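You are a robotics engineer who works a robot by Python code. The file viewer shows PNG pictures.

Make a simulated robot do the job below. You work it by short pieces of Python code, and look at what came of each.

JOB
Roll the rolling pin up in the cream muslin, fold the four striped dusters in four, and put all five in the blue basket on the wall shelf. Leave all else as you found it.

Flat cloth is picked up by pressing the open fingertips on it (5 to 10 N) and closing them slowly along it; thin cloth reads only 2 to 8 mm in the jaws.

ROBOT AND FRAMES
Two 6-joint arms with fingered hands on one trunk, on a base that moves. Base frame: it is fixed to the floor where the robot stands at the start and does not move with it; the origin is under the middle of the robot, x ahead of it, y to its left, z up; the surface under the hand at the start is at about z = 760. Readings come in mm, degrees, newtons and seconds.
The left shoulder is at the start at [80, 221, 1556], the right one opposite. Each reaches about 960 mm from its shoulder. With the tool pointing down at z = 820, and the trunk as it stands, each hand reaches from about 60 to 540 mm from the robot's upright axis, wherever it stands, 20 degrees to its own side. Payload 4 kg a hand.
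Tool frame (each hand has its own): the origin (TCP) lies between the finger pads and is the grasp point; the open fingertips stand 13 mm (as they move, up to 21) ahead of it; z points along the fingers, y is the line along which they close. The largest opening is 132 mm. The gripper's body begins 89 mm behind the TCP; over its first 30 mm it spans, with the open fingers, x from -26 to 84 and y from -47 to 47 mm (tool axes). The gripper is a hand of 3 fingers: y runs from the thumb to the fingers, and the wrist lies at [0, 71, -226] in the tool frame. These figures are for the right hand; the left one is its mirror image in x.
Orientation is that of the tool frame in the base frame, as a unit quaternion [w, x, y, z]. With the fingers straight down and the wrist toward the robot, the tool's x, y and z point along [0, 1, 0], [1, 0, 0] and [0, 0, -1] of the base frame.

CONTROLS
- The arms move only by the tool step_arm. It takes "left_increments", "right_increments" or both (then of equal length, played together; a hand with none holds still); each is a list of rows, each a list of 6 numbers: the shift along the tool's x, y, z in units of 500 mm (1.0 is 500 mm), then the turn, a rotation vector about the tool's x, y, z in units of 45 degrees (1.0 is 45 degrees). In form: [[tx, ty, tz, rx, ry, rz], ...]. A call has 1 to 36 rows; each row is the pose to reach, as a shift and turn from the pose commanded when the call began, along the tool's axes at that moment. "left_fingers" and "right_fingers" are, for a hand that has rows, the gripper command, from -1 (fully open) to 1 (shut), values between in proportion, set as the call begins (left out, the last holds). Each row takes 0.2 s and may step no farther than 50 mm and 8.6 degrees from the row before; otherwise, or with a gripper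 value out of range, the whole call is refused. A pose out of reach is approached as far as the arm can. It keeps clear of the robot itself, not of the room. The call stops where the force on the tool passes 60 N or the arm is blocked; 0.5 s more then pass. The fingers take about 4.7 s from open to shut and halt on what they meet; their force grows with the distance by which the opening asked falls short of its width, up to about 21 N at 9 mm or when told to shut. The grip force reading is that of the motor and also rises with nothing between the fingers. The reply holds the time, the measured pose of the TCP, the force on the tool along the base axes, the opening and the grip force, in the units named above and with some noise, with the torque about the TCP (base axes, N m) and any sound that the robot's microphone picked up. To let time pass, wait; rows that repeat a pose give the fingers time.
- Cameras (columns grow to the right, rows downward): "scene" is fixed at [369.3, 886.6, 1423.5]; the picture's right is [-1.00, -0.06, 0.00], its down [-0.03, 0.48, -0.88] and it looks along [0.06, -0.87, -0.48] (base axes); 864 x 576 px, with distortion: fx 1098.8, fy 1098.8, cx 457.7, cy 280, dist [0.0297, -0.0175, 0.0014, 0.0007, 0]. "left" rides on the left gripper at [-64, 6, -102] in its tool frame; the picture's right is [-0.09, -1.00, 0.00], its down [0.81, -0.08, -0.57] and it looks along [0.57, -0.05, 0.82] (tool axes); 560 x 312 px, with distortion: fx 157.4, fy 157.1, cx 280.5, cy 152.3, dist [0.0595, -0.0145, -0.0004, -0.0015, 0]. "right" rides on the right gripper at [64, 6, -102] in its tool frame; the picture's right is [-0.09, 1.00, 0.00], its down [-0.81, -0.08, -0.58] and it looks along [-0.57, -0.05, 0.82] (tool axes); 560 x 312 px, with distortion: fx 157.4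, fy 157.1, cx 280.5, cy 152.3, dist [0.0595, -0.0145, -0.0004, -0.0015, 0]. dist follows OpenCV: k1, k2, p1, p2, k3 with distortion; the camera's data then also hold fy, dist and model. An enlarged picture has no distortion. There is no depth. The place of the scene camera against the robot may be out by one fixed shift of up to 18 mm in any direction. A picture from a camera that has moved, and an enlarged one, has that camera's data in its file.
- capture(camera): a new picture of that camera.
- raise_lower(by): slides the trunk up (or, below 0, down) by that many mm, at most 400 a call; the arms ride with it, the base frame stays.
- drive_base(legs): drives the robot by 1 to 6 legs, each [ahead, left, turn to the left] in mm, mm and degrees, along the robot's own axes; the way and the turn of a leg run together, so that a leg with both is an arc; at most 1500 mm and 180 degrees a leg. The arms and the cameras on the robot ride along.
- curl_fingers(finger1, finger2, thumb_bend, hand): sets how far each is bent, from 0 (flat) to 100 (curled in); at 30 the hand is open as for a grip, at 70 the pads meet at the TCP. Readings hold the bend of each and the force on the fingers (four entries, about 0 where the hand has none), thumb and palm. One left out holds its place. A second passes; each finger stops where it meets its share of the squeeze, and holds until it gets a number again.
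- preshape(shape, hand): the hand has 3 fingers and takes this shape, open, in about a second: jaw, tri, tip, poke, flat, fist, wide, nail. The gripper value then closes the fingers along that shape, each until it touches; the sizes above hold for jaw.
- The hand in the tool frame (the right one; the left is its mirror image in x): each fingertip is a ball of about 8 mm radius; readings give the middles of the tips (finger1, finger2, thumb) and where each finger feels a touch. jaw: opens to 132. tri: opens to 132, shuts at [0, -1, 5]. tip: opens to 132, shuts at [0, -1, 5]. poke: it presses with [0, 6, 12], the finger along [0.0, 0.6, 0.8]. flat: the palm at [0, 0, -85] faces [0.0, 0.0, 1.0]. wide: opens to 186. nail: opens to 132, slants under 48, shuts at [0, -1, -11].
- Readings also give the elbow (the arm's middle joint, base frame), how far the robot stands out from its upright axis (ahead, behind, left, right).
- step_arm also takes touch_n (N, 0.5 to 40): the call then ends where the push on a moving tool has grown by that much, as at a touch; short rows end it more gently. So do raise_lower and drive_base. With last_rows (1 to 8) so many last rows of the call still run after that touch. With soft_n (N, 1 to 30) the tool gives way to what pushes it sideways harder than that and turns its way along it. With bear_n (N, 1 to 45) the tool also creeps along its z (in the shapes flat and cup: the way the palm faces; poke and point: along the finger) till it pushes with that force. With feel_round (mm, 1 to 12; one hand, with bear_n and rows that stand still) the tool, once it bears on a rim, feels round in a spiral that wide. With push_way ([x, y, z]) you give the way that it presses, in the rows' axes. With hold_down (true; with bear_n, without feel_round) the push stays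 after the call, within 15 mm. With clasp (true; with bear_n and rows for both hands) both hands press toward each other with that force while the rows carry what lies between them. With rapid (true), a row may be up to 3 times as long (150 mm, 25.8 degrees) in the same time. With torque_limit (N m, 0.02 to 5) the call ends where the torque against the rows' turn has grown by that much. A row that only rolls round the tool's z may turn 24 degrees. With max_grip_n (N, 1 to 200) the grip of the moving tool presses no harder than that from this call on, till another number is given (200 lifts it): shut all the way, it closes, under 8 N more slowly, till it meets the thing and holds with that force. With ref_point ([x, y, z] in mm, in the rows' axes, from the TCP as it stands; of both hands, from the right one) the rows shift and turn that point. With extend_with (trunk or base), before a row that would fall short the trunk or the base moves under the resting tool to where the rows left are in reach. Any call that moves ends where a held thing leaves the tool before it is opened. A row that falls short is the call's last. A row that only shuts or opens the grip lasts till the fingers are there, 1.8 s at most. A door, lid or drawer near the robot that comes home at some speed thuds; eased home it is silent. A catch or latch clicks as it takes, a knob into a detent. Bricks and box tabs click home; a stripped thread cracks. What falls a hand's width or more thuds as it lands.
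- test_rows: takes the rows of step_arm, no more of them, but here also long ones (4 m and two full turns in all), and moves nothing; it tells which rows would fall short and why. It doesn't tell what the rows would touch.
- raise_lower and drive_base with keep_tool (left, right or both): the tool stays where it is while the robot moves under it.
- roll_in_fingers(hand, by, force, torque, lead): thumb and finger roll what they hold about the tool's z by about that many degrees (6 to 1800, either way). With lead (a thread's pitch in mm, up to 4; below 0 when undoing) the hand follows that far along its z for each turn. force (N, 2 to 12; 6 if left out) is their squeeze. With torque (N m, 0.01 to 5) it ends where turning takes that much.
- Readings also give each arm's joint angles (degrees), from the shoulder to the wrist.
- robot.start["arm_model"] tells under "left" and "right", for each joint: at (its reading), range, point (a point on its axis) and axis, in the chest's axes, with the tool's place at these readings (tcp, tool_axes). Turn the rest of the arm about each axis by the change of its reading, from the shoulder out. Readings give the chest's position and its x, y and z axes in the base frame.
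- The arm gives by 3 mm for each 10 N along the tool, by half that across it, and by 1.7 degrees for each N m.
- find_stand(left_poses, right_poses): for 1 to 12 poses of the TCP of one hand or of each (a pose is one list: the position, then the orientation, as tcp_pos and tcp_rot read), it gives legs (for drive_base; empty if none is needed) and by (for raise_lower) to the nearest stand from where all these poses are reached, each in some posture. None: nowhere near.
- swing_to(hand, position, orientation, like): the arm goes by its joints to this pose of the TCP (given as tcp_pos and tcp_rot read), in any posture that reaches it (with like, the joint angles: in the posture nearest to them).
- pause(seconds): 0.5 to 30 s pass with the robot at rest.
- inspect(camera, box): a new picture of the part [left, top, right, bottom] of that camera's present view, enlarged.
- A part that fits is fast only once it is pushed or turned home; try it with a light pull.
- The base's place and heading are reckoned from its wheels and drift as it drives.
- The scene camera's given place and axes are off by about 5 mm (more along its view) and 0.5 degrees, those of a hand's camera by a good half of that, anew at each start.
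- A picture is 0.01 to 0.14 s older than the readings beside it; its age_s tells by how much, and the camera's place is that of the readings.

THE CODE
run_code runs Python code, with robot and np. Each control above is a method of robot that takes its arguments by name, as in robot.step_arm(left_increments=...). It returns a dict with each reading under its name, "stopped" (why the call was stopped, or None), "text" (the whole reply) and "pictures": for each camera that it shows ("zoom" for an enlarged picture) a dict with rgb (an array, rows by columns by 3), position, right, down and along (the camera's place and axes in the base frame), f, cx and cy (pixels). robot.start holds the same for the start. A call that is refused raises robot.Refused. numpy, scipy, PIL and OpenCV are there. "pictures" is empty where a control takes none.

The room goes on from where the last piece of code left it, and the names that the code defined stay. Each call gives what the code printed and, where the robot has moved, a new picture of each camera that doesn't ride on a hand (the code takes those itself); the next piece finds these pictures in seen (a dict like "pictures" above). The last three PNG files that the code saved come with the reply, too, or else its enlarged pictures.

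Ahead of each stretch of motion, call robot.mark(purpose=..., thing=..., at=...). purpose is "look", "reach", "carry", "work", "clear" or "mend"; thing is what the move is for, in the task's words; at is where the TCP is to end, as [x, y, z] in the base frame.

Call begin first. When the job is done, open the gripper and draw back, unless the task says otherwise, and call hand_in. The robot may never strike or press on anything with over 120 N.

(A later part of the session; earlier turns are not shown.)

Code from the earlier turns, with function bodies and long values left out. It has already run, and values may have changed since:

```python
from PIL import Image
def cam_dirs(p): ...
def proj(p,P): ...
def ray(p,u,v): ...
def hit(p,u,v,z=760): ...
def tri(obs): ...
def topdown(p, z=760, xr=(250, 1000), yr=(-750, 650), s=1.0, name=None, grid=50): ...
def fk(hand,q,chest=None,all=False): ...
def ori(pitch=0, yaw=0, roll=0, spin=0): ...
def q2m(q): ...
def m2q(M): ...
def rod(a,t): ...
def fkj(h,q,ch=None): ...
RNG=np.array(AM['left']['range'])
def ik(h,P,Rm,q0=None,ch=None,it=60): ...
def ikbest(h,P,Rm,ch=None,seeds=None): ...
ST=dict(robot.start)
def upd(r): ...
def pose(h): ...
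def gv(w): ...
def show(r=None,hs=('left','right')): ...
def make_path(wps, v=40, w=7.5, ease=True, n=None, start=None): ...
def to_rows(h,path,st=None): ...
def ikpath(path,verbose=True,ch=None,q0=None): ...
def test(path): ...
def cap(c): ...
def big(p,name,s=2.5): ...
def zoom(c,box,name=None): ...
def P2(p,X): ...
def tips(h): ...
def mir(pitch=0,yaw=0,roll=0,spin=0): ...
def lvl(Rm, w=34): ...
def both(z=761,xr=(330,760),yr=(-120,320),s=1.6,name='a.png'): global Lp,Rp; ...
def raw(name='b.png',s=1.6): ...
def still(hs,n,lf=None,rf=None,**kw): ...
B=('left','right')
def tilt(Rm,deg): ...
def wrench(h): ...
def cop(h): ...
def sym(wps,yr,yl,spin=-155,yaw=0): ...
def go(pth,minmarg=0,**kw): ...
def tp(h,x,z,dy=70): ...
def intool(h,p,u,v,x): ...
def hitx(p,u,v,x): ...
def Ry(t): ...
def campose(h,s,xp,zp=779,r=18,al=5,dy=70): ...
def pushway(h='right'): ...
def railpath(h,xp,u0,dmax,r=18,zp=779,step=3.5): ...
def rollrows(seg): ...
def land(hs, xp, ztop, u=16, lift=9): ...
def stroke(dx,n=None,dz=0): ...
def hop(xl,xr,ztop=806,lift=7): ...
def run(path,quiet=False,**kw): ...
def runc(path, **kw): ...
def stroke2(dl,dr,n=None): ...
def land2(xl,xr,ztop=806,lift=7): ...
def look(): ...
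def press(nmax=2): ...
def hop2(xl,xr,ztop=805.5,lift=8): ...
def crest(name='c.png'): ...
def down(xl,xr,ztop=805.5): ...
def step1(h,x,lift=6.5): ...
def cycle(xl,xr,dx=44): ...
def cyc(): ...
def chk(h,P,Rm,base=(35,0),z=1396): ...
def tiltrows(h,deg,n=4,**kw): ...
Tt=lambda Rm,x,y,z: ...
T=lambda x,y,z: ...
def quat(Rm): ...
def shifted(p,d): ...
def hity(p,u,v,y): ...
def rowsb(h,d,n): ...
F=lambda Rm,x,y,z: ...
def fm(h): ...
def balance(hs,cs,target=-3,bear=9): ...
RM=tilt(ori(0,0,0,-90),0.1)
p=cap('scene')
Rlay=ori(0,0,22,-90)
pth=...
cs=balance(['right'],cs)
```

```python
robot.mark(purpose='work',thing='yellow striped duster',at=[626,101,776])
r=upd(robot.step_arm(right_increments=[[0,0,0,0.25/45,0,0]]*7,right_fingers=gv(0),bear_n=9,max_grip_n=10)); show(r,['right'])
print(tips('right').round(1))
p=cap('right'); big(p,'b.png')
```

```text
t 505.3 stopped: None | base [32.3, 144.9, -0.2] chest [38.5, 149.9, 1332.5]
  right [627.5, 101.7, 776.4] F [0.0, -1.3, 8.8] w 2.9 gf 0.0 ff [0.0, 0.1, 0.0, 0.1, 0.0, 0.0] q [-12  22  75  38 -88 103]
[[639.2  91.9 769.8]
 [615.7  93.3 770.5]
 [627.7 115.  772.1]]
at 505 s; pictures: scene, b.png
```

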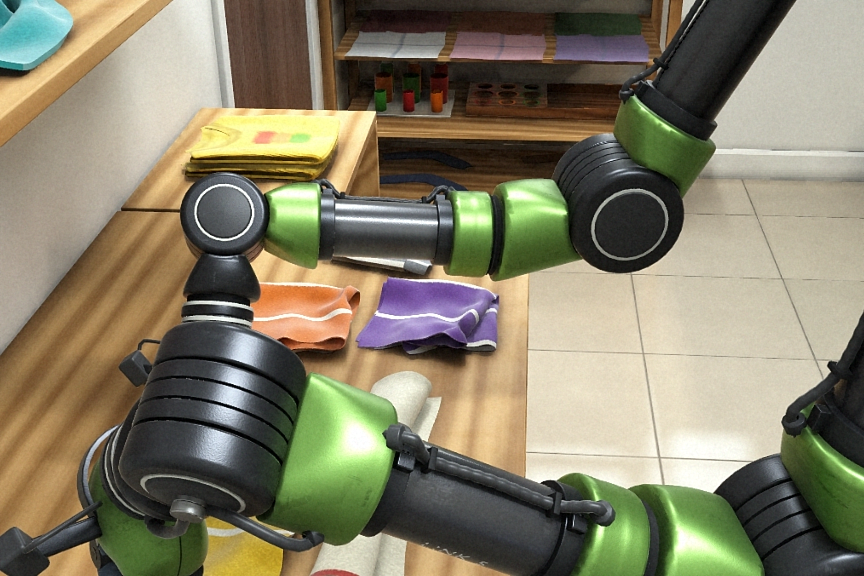

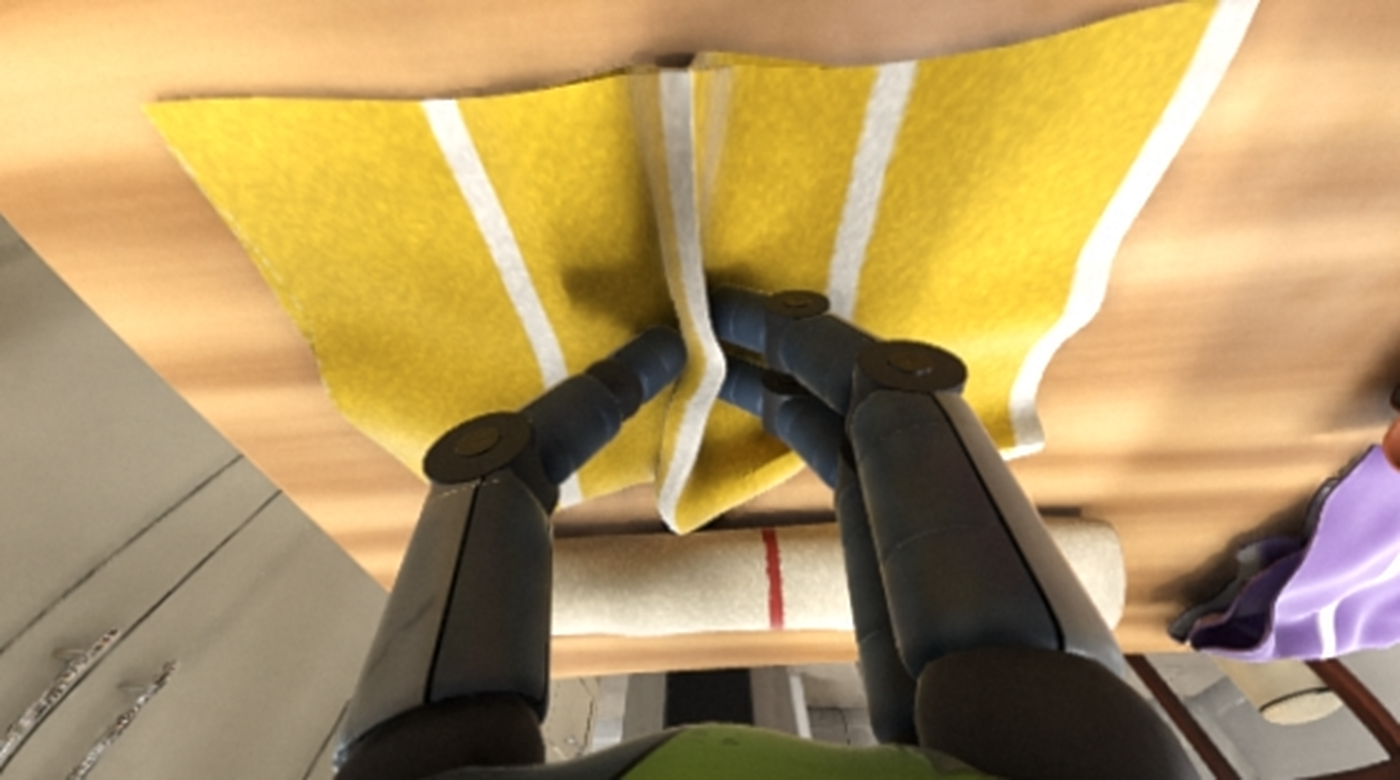

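```python
robot.mark(purpose='work',thing='yellow striped duster',at=[628,150,915])
P0,R0=pose('right')
pth=make_path({'right':[((628,102,790),RM),((628,105,850),RM),((628,150,915),RM)]},v=[8,25,30])
r=runc(pth); show(r,['right'])
Rp=cap('right'); Lp=cap('left')
Image.fromarray(np.vstack([np.array(Image.fromarray(q['rgb']).resize((1120,624),Image.LANCZOS)) for q in (Lp,Rp)])).save('b.png')
```

```text
t 507.9 stopped: None | base [32.3, 144.9, -0.2] chest [39.7, 149.9, 1332.4]
  right [627.1, 149.1, 910.7] F [0.0, 0.2, -0.2] w 2.2 gf 10.1 ff [0.0, 0.0, 0.0, 0.0, 0.0, 0.1] q [ -17   28   88   39 -101  119]
at 508 s; pictures: scene, b.png
```

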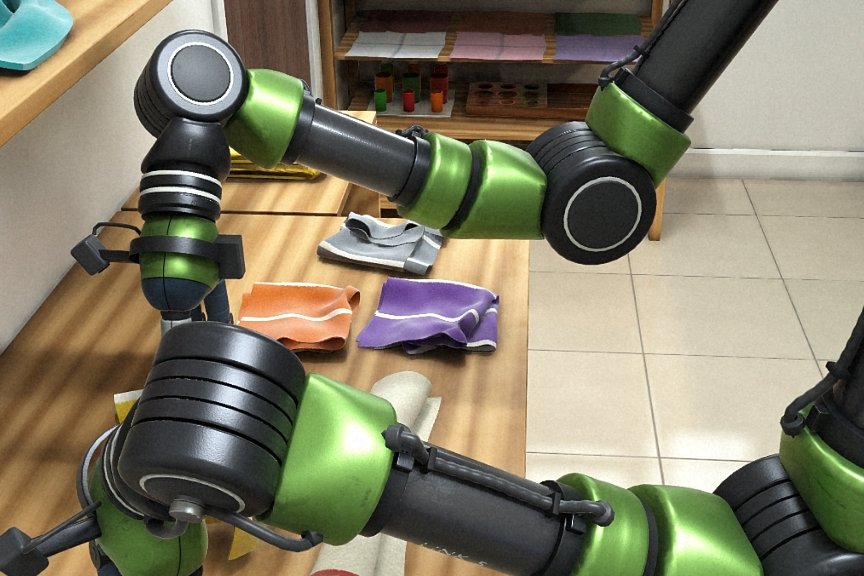

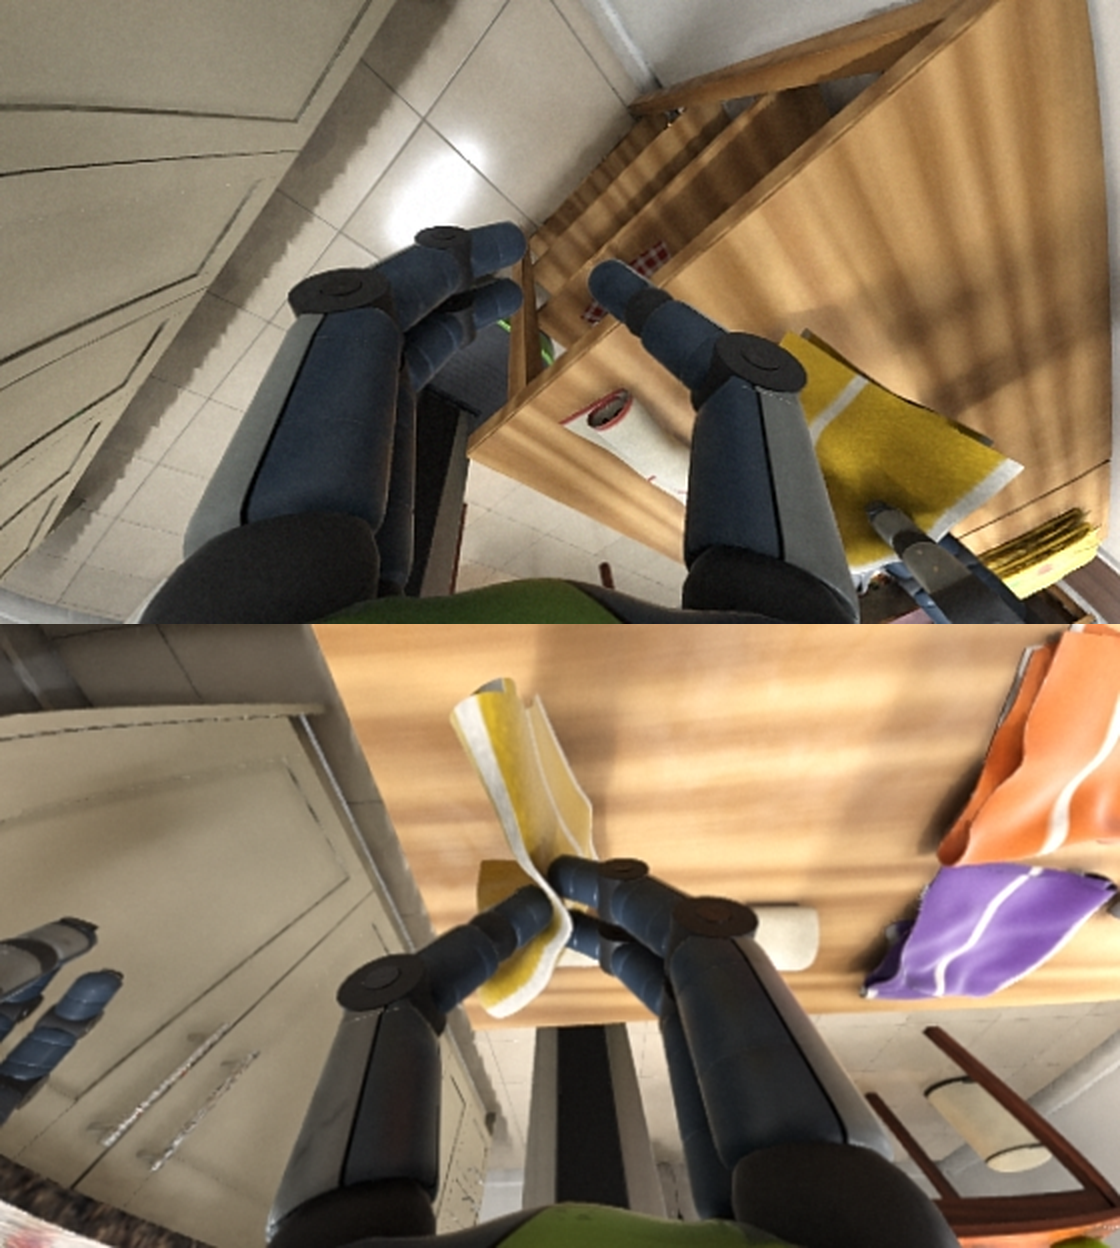

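```python
robot.mark(purpose='work',thing='yellow striped duster',at=[630,-40,792])
Rlay=ori(0,0,22,-90)
pth=make_path({'right':[((628,120,882),ori(0,0,8,-90)),((630,65,842),ori(0,0,18,-90)),((630,5,808),Rlay),((630,-40,792),Rlay)]},v=18,w=4)
ikpath(pth)
r=runc(pth); show(r,['right'])
Rp=cap('right'); Lp=cap('left')
Image.fromarray(np.vstack([np.array(Image.fromarray(q['rgb']).resize((1120,624),Image.LANCZOS)) for q in (Lp,Rp)])).save('b.png')
```

```text
right rows 15 min margin 13 at 14 max err 0.1 max dq 4 q_end [  13   24   67   62 -102   85] wrist end [ 630. -190.  975.] wrist xmax [ 630.  -85. 1026.]
t 511.6 stopped: None | base [32.3, 144.9, -0.2] chest [39.7, 149.0, 1332.4]
  right [630.0, -40.0, 791.8] F [0.0, 0.5, 0.4] w 2.2 gf 10.0 ff [0.1, 0.1, 0.0, 0.1, 0.0, 0.0] q [  13   23   69   62 -102   86]
at 512 s; pictures: scene, b.png
```

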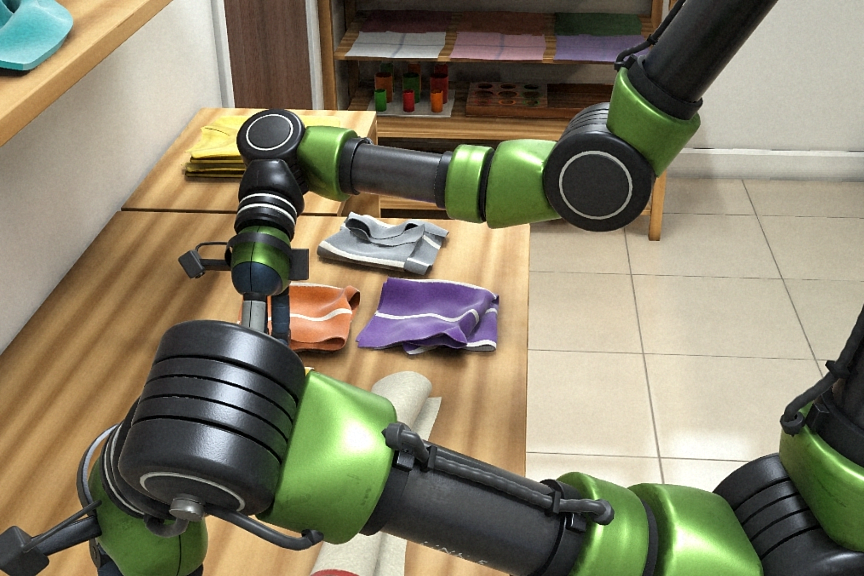

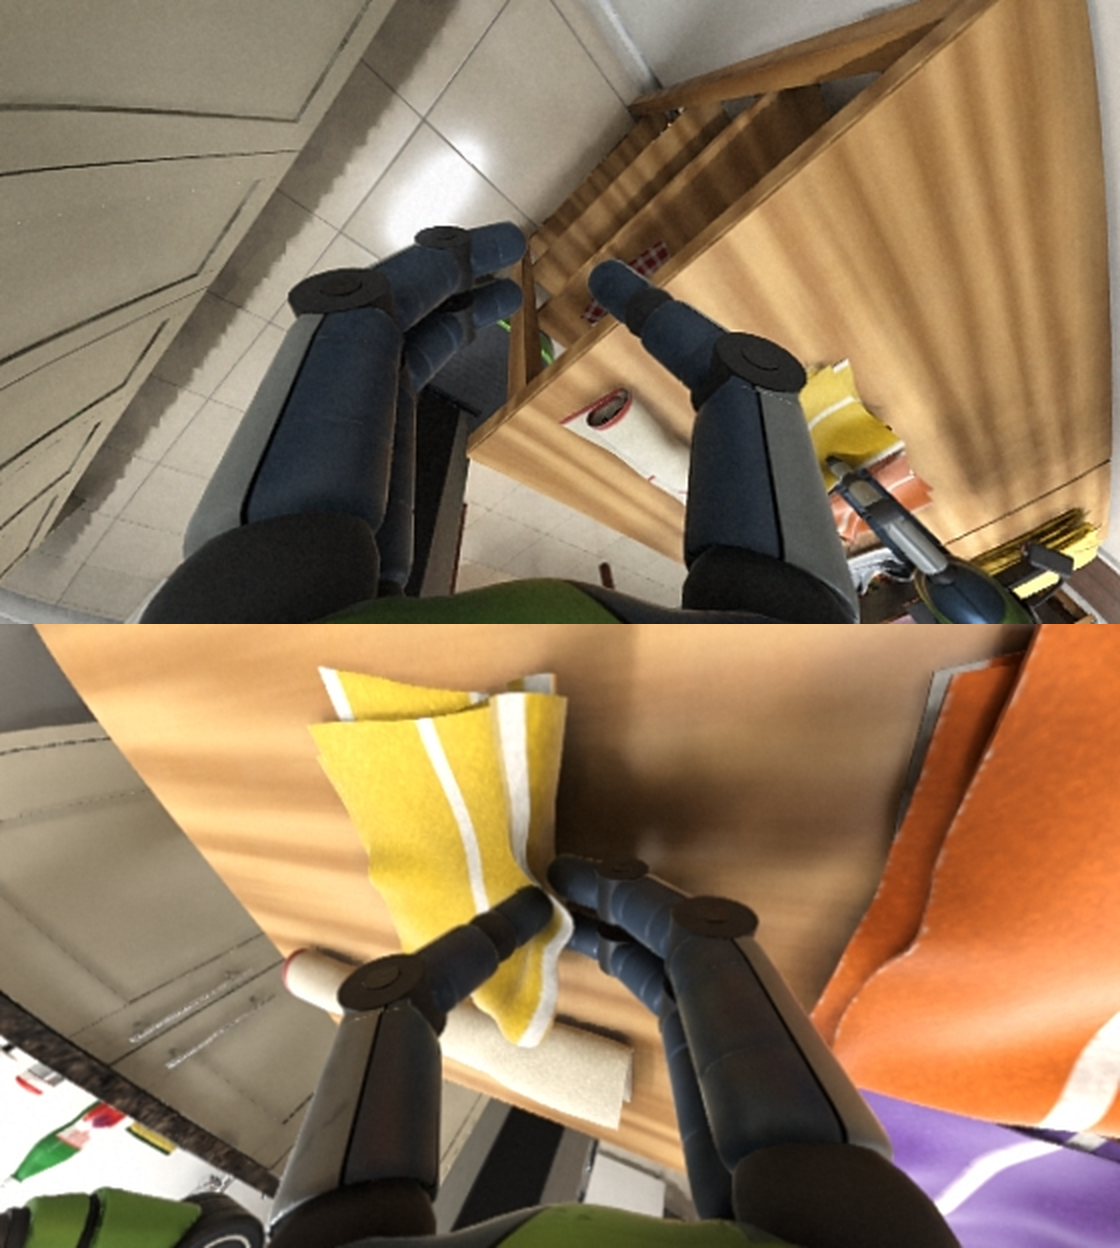

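```python
robot.mark(purpose='clear',thing='yellow striped duster',at=[625,-55,850])
r=still(['right'],3,rf=24)
RG=tilt(ori(0,-14,0,-90),-1.5)
pth=make_path({'right':[((630,-48,815),Rlay),((622,-90,870),ori(0,0,12,-90))]},v=[18,35],w=6)
r=runc(pth); show(r,['right'])
Rp=cap('right'); big(Rp,'b.png'); topdown(Rp,768,(380,760),(-300,200),2.2,'a.png')
```

```text
t 512.9 stopped: None | base [32.3, 144.9, -0.2] chest [39.6, 149.0, 1332.4]
  right [629.9, -40.3, 791.9] F [0.2, 0.7, 0.7] w 24.3 gf 0.1 ff [0.0, 0.1, 0.0, 0.0, 0.0, 0.0] q [  13   23   69   62 -102   86]
t 514.7 stopped: None | base [32.3, 144.9, -0.2] chest [39.6, 148.9, 1332.4]
  right [622.0, -90.8, 869.9] F [0.0, 1.0, 0.4] w 24.4 gf 0.1 ff [0.0, 0.0, 0.1, 0.0, 0.1, 0.0] q [  15   24   85   56 -113   96]
at 515 s; pictures: scene, b.png, a.png
```

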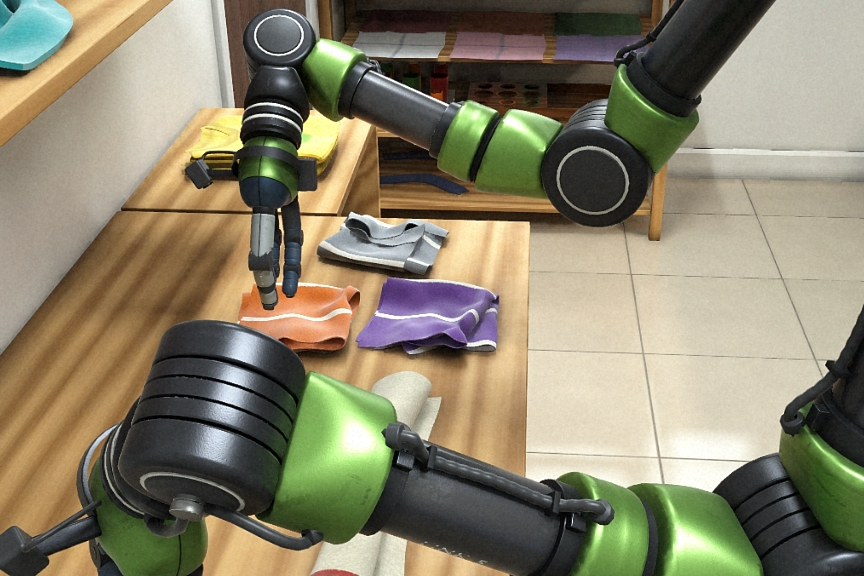

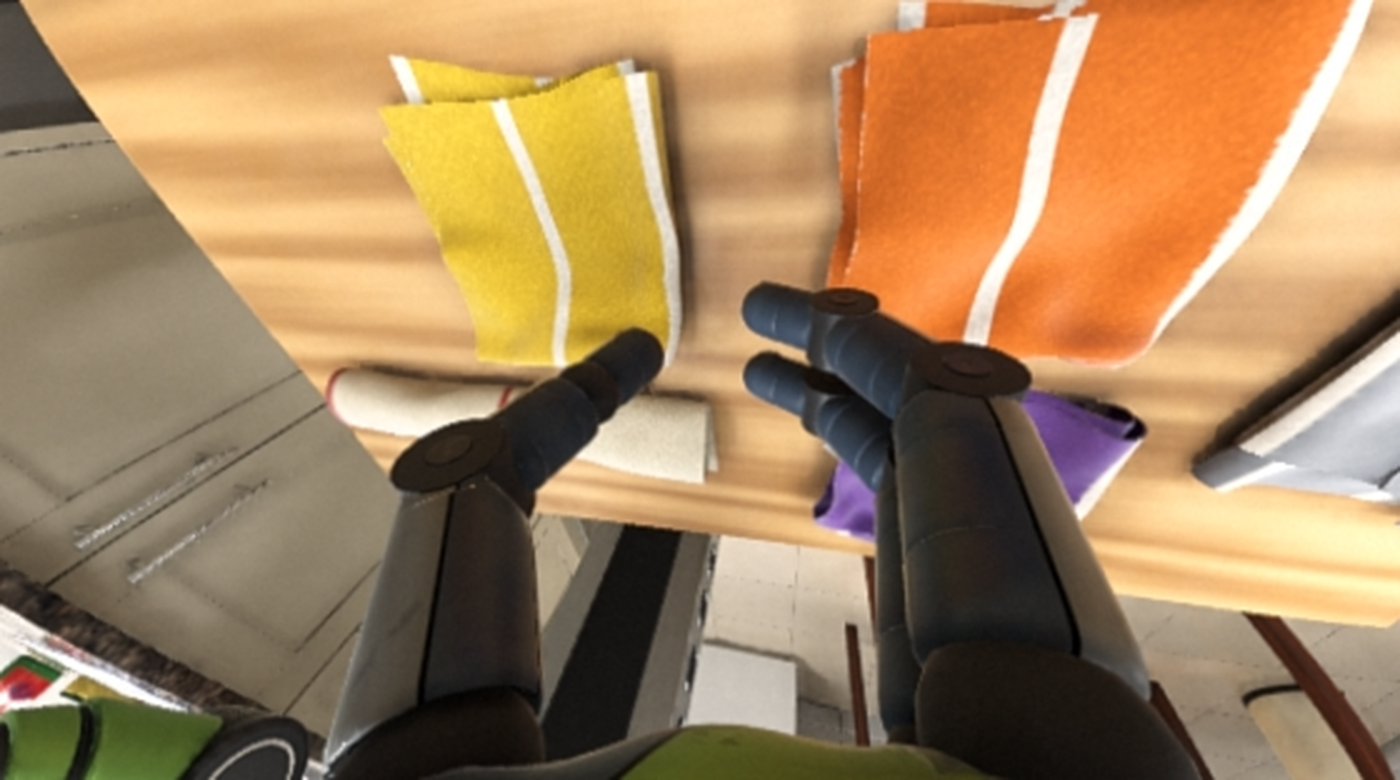

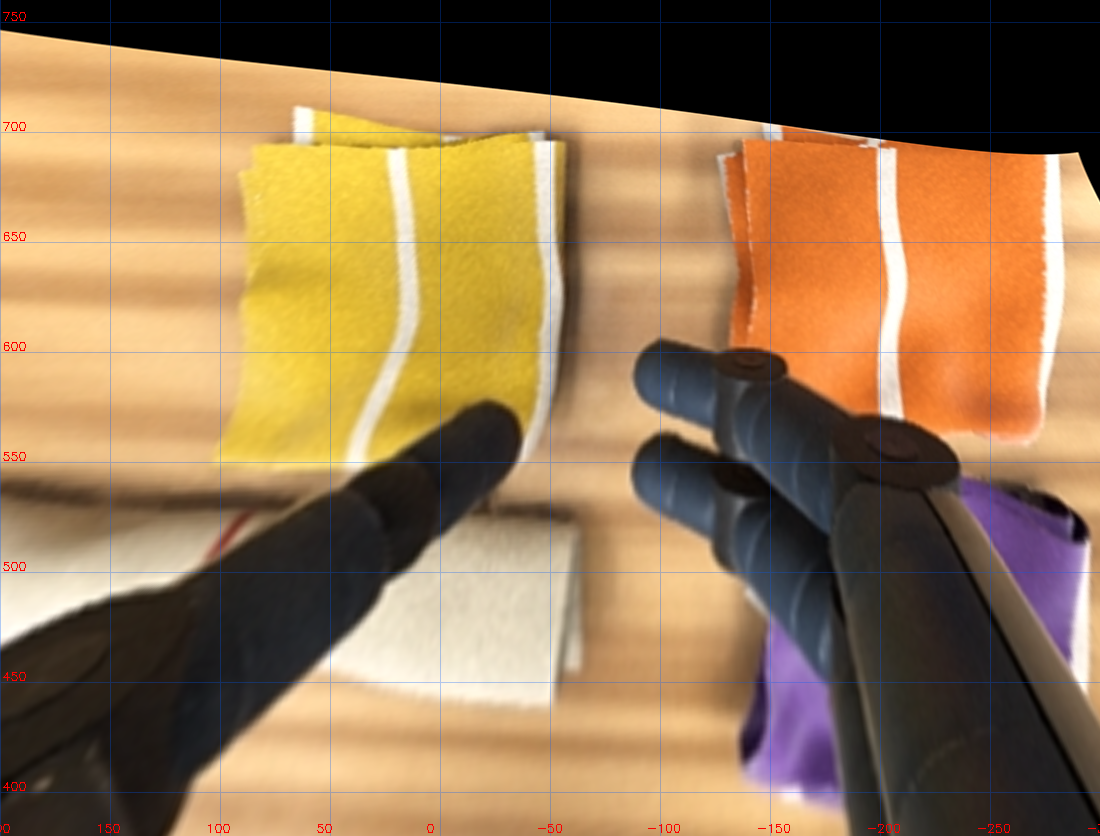

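```python
pz=zoom('scene',(300,195,470,290),'z.png')
RG=tilt(ori(0,-14,0,-90),-1.5)
pth=make_path({'right':[((605,-170,860),ori(0,-4,5,-90)),((585,-260,850),ori(0,-9,0,-90)),((566,-325,840),RG)],
               'left':[((610,390,1040),ori(35,-5,0,115)),((625,380,1250),ori(58,-10,0,100)),((635,370,1420),ori(66,-15,0,90))]},v=42,w=7)
ikpath(pth)
print(robot.test_rows(**{h+'_increments':to_rows(h,l) for h,l in pth.items()})['text'][:700])
print(RNG)
```

```text
right rows 16 min margin -1 at 10 max err 0.1 max dq 2 q_end [  36   26   79   40 -116   83] wrist end [ 550. -388. 1067.] wrist xmax [ 619. -211. 1076.]
left rows 16 min margin 6 at 15 max err 0.0 max dq 6 q_end [  20   58  124   78 -109  109] wrist end [ 454.  492. 1512.] wrist xmax [ 511.  452. 1108.]
right hand would fall short: row 7, 8, 9, 10, 11, 12, 13, 14, 15, 16 (row 7: joint 5 at its end (1 is at the shoulder); short by 19.0 mm and 1.0 degrees; the last pose is in reach with the trunk moved by 50.0 mm; with extend_with the robot looks for a place from which the rows are in reach)
left fingertips at the last pose, as now bent (base frame): [[648.0, 390.0, 1429.0], [639.0, 392.0, 1407.0], [632.0, 351.0, 1419.0]]
right fingertips at the last pose, as now bent (base frame): [[573.0, -347.0, 835.0], [550.0, -341.0, 835.0], [572.0, -304.0, 835.0]]
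[[-107.  107.]
 [ -66.  124.]
 [   0.    0.]
 [   2.  147.]
 [-164.  164.]
 [-115.  115.]
 [-172.  172.]]
at 515 s; pictures: scene, z.png
```

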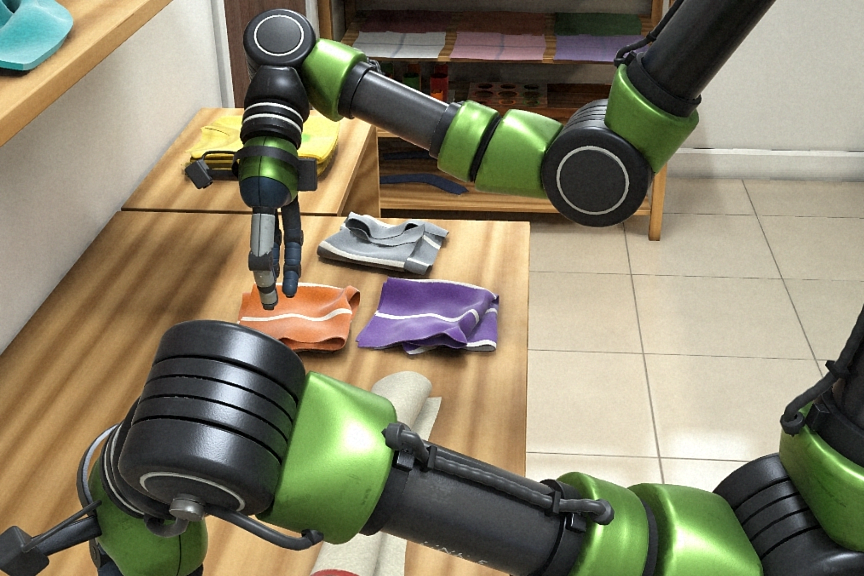

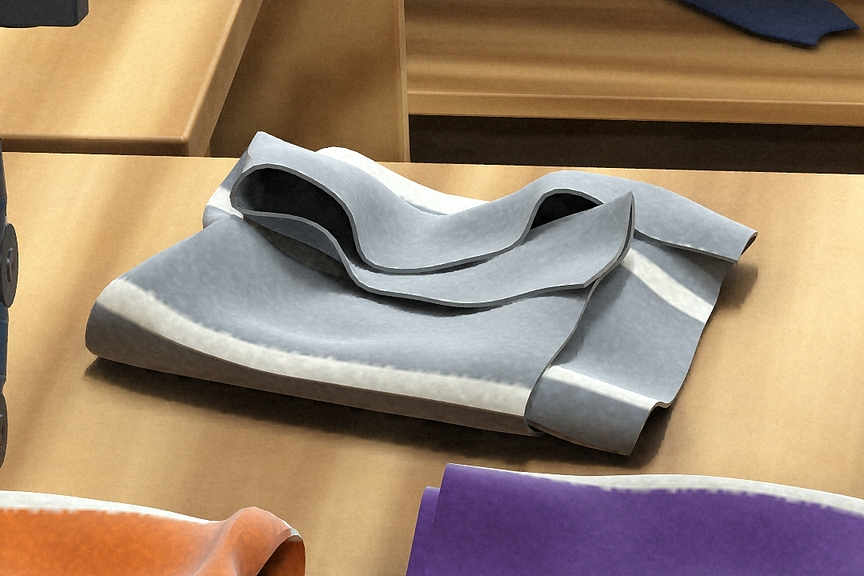

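```python
robot.mark(purpose='reach',thing='grey striped duster',at=[566,-325,840])
r=upd(robot.raise_lower(by=120,keep_tool='right')); show(r)
r=upd(robot.drive_base(legs=[[0,-190,0]])); show(r)
Rp=cap('right'); big(Rp,'b.png'); topdown(Rp,772,(380,720),(-520,-100),2.6,'a.png')
```

```text
t 517.3 stopped: None | base [32.3, 144.9, -0.2] chest [39.9, 148.9, 1452.4]
  left [599.9, 400.1, 1005.6] F [0.6, -0.4, -0.2] w 24.4 gf 0.1 ff [0.1, 0.0, 0.0, 0.1, 0.0, 0.0] q [ 12   8 112  36 -88 124]
  right [622.3, -90.7, 869.1] F [0.1, 0.5, 0.4] w 24.4 gf 0.1 ff [0.0, 0.0, 0.1, 0.0, 0.1, 0.0] q [  15   23   66   51 -101   80]
t 519.4 stopped: None | base [35.7, -37.9, -0.3] chest [40.1, -39.7, 1452.4]
  left [600.3, 211.1, 1006.4] F [0.3, 0.0, -0.2] w 24.4 gf 0.1 ff [0.0, 0.0, 0.1, 0.0, 0.0, 0.0] q [ 12   8 112  36 -88 124]
  right [622.0, -279.3, 868.9] F [-0.1, 0.3, 0.6] w 24.4 gf 0.1 ff [0.0, 0.0, 0.0, 0.0, 0.2, 0.0] q [  15   23   66   51 -101   80]
at 519 s; pictures: scene, b.png, a.png
```

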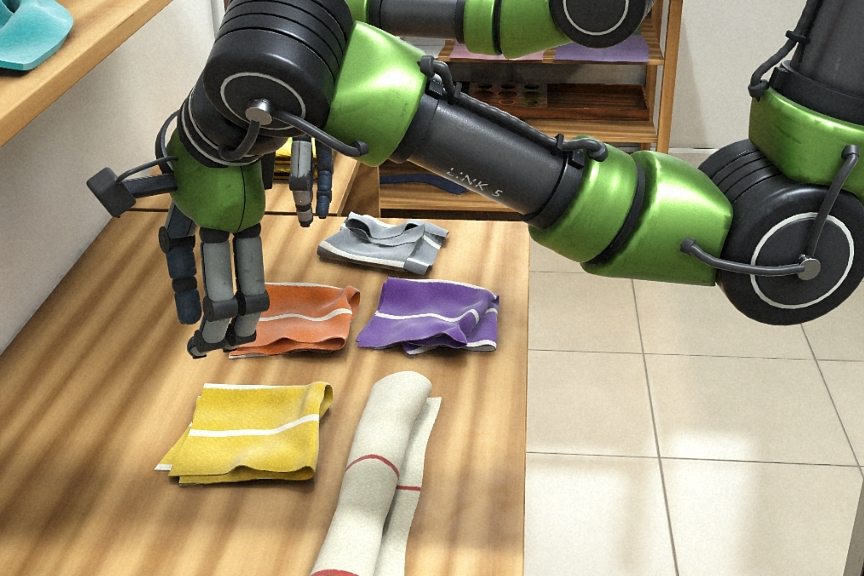

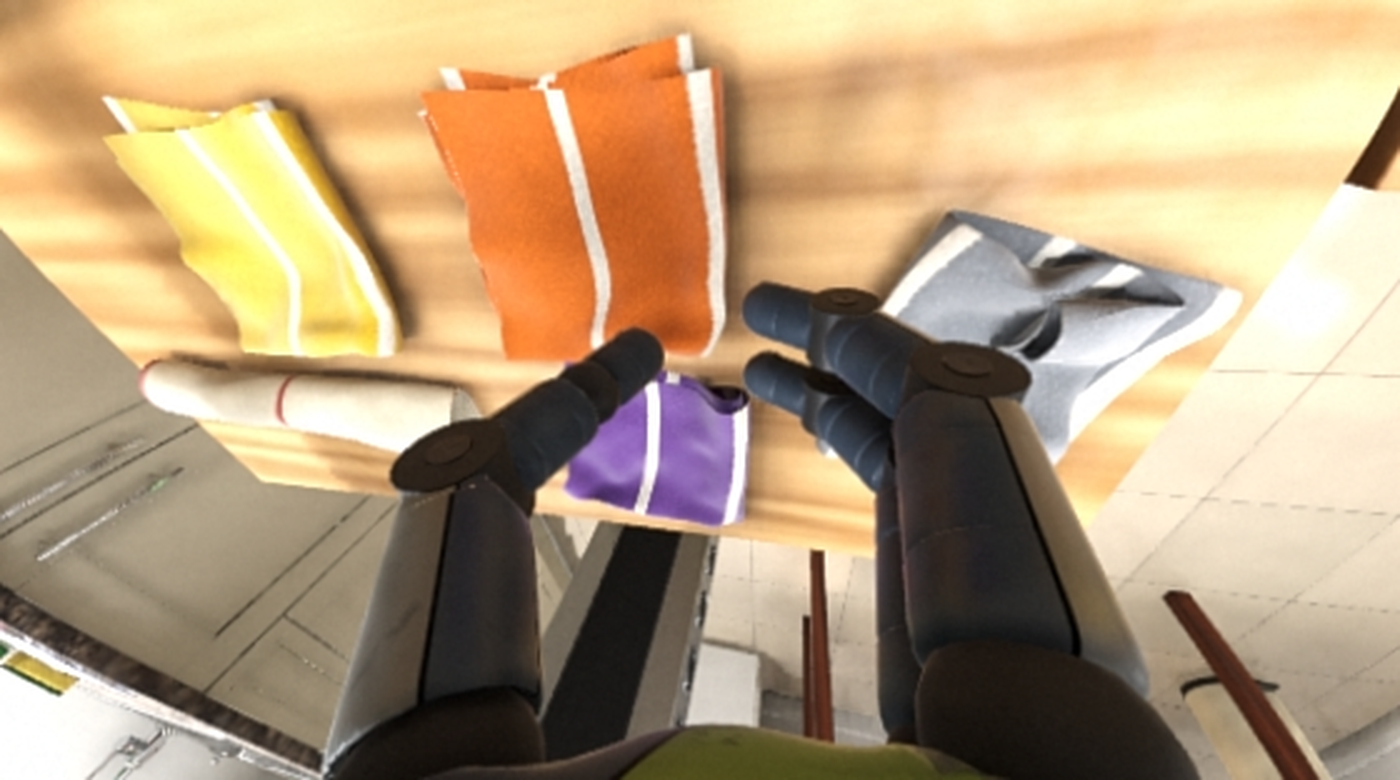

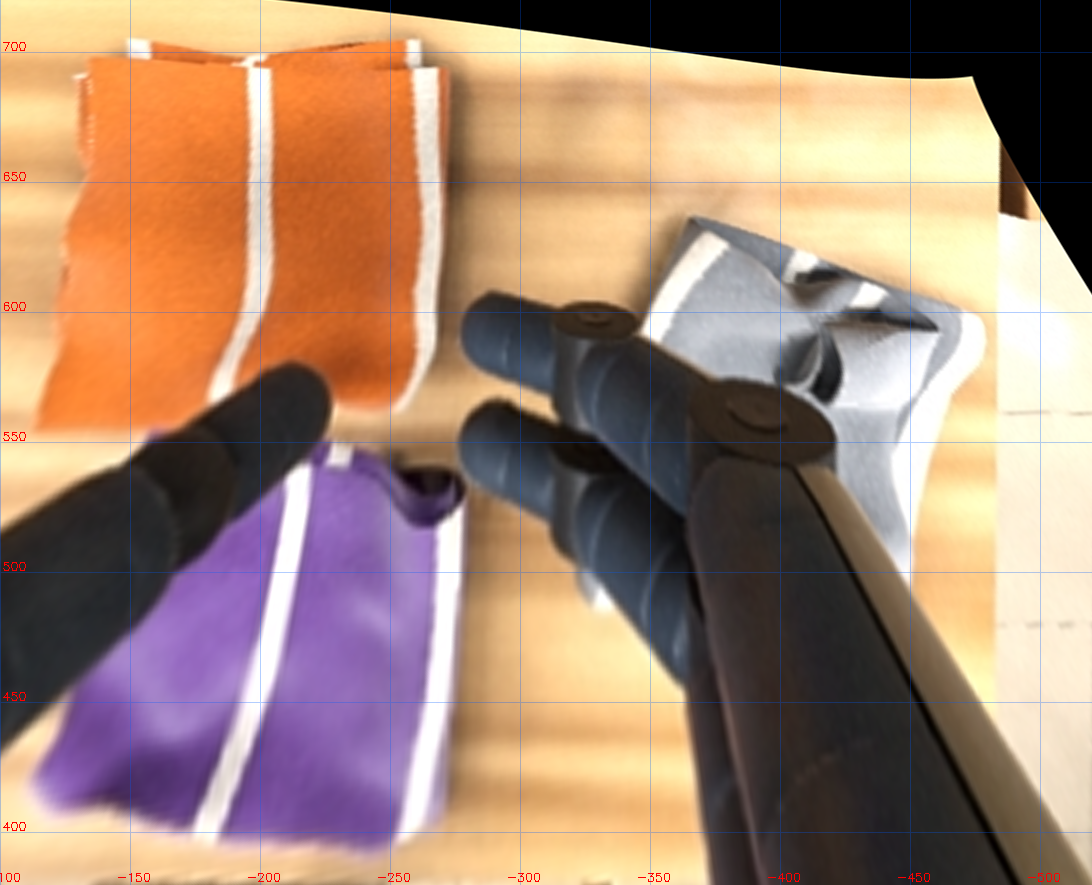

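```python
RG=tilt(ori(0,-16,0,-90),-1.5)
pth=make_path({'right':[((605,-305,858),ori(0,-5,8,-90)),((582,-335,842),ori(0,-11,4,-90)),((559,-355,822),RG)],
               'left':[((605,205,1140),ori(38,-3,0,115)),((622,198,1300),ori(56,-7,0,100)),((635,190,1440),ori(64,-10,0,90))]},v=42,w=7)
ikpath(pth)
robot.mark(purpose='look',thing='blue basket',at=[635,190,1440])
r=go(pth,rf=38)
Rp=cap('right'); Lp=cap('left'); big(Lp,'b.png'); topdown(Rp,772,(420,700),(-500,-220),3,'a.png')
```

```text
right rows 14 min margin 15 at 0 max err 0.1 max dq 2 q_end [ 20  12  77  38 -92  86] wrist end [ 541. -417. 1049.] wrist xmax [ 620. -396. 1075.]
left rows 14 min margin 7 at 13 max err 0.0 max dq 6 q_end [  19   42  132   70 -108  102] wrist end [ 448.  295. 1539.] wrist xmax [ 510.  263. 1226.]
t 522.8 stopped: None | base [35.6, -37.7, -0.3] chest [40.0, -37.2, 1452.4]
  right [559.1, -353.9, 822.5] F [-0.3, 0.2, 0.1] w 37.9 gf 0.0 ff [0.0, 0.0, 0.1, 0.1, 0.0, 0.1] q [ 20  11  78  38 -92  86]
  left [634.9, 193.0, 1439.7] F [0.0, -0.8, 1.9] w 24.4 gf 0.1 ff [0.1, 0.0, 0.1, 0.0, 0.1, 0.0] q [  20   43  133   71 -108  103]
at 523 s; pictures: scene, b.png, a.png
```

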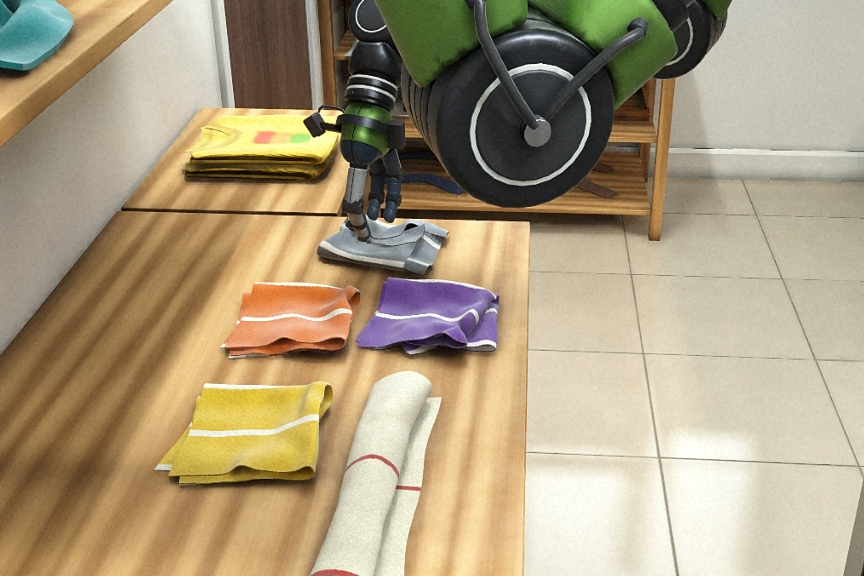

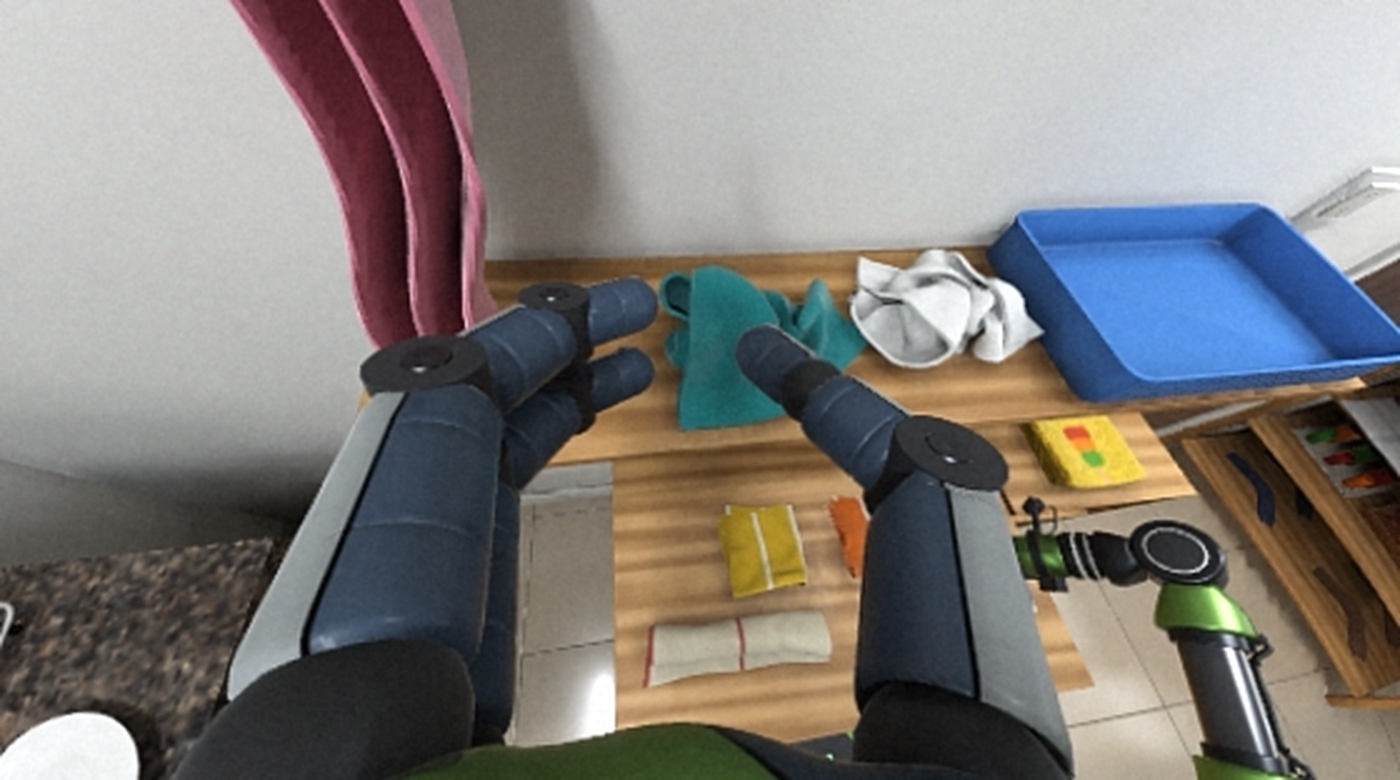

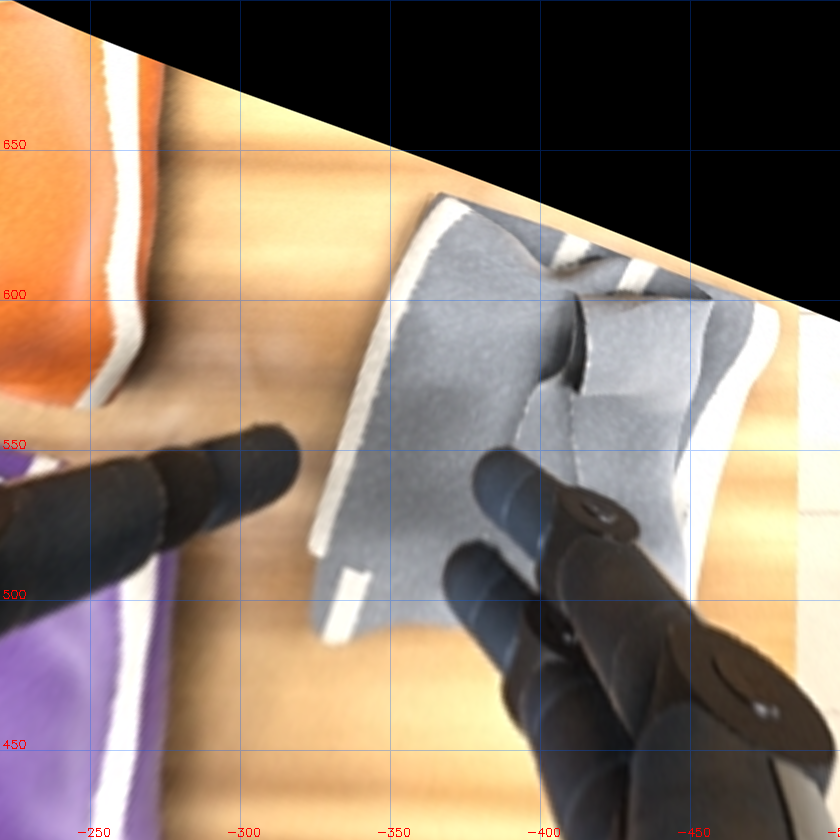

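```python
LB=Lp
pz=zoom('left',(380,60,560,180),'z.png'); ZB=pz
for n,(u,v) in dict(bl_far=(987,252),bl_near=(1080,398),br_near=(1360,378),in_far_r=(1215,240),in_far_l=(1040,247)).items(): print(n,np.round(hit(LB,u/2.5,v/2.5,1179)))
for z in (1230,1240,1250,1260,1270):
    print(z,[np.round(hit(LB,u/2.5,v/2.5,z))[:2] for u,v in [(1020,211),(1262,205),(1135,378),(1400,360)]])
print('shelf back',np.round(hit(LB,700/2.5,255/2.5,1178)),np.round(hit(LB,970/2.5,247/2.5,1178)),'front',np.round(hit(LB,600/2.5,460/2.5,1178)),np.round(hit(LB,1050/2.5,416/2.5,1178)))
topdown(LB,1179,(650,1000),(-750,300),1.2,'a.png')
```

```text
bl_far [ 929. -261. 1179.]
bl_near [ 708. -257. 1179.]
br_near [ 699. -633. 1179.]
in_far_r [ 929. -619. 1179.]
in_far_l [ 933. -342. 1179.]
1230 [array([ 944., -273.]), array([ 938., -630.]), array([ 704., -261.]), array([ 697., -594.])]
1240 [array([ 932., -258.]), array([ 926., -603.]), array([ 700., -245.]), array([ 693., -568.])]
1250 [array([ 921., -242.]), array([ 915., -576.]), array([ 696., -230.]), array([ 689., -542.])]
1260 [array([ 909., -227.]), array([ 903., -549.]), array([ 692., -215.]), array([ 685., -516.])]
1270 [array([ 897., -211.]), array([ 891., -522.]), array([ 688., -200.]), array([ 681., -491.])]
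shelf back [ 948.  129. 1178.] [ 940. -243. 1178.] front [ 693.  258. 1178.] [ 692. -212. 1178.]
at 523 s; pictures: z.png, a.png
```

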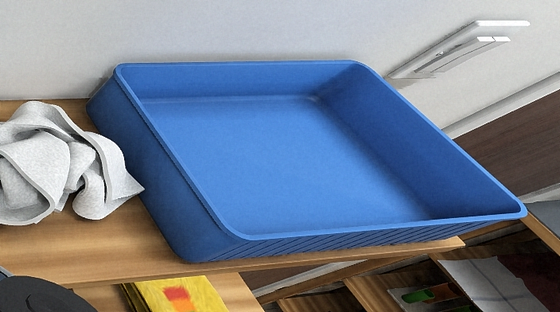

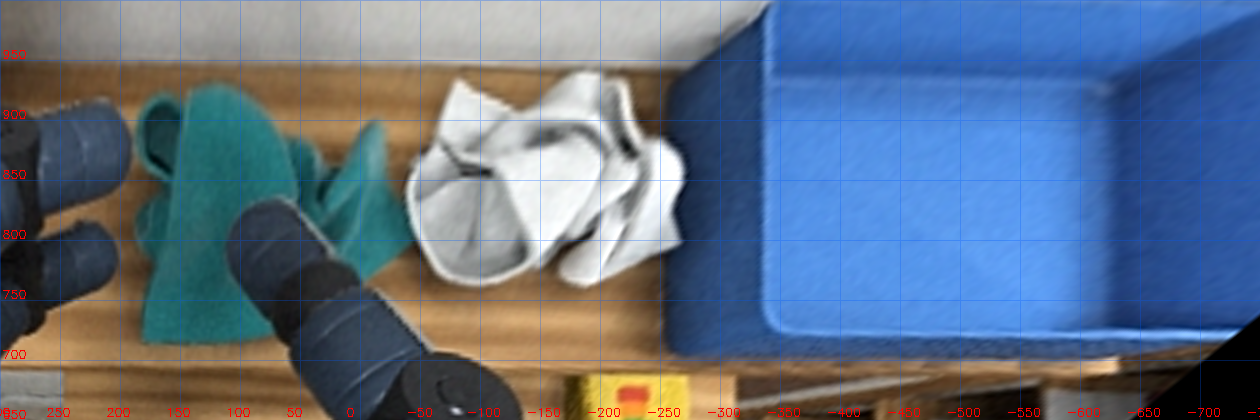

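```python
robot.mark(purpose='mend',thing='grey striped duster',at=[559,-351,775])
r=go(make_path({'right':[((559,-350.5,800),RG),((559,-351,779),RG)]},v=18),quiet=True)
print(ST['right_ft_force'])
Z0={h:wrench(h) for h in B}
r=still(['right'],5,bear_n=8)
print(cop('right'),tips('right').round(1))
Rp=cap('right'); big(Rp,'b.png'); zoom('scene',(300,195,470,290),'z.png');
```

```text
[-0.4, -0.2, 0.5]
t 525.8 stopped: None | base [35.5, -37.7, -0.3] chest [38.7, -36.6, 1452.5]
  right [559.4, -350.4, 776.0] F [-2.0, 0.4, 9.7] w 38.1 gf 0.2 ff [0.0, 0.0, 0.1, 0.0, 0.1, 0.0] q [ 20  13  68  39 -85  81]
{'f': array([-1.7,  0.1, -9.2]), 'm': array([-0.341, -0.029,  0.04 ]), 'y': np.float64(36.9), 'x': np.float64(-0.7)} [[ 563.3 -379.6  771.8]
 [ 540.3 -371.8  770.9]
 [ 567.4 -323.4  771.1]]
at 526 s; pictures: scene, b.png, z.png
```

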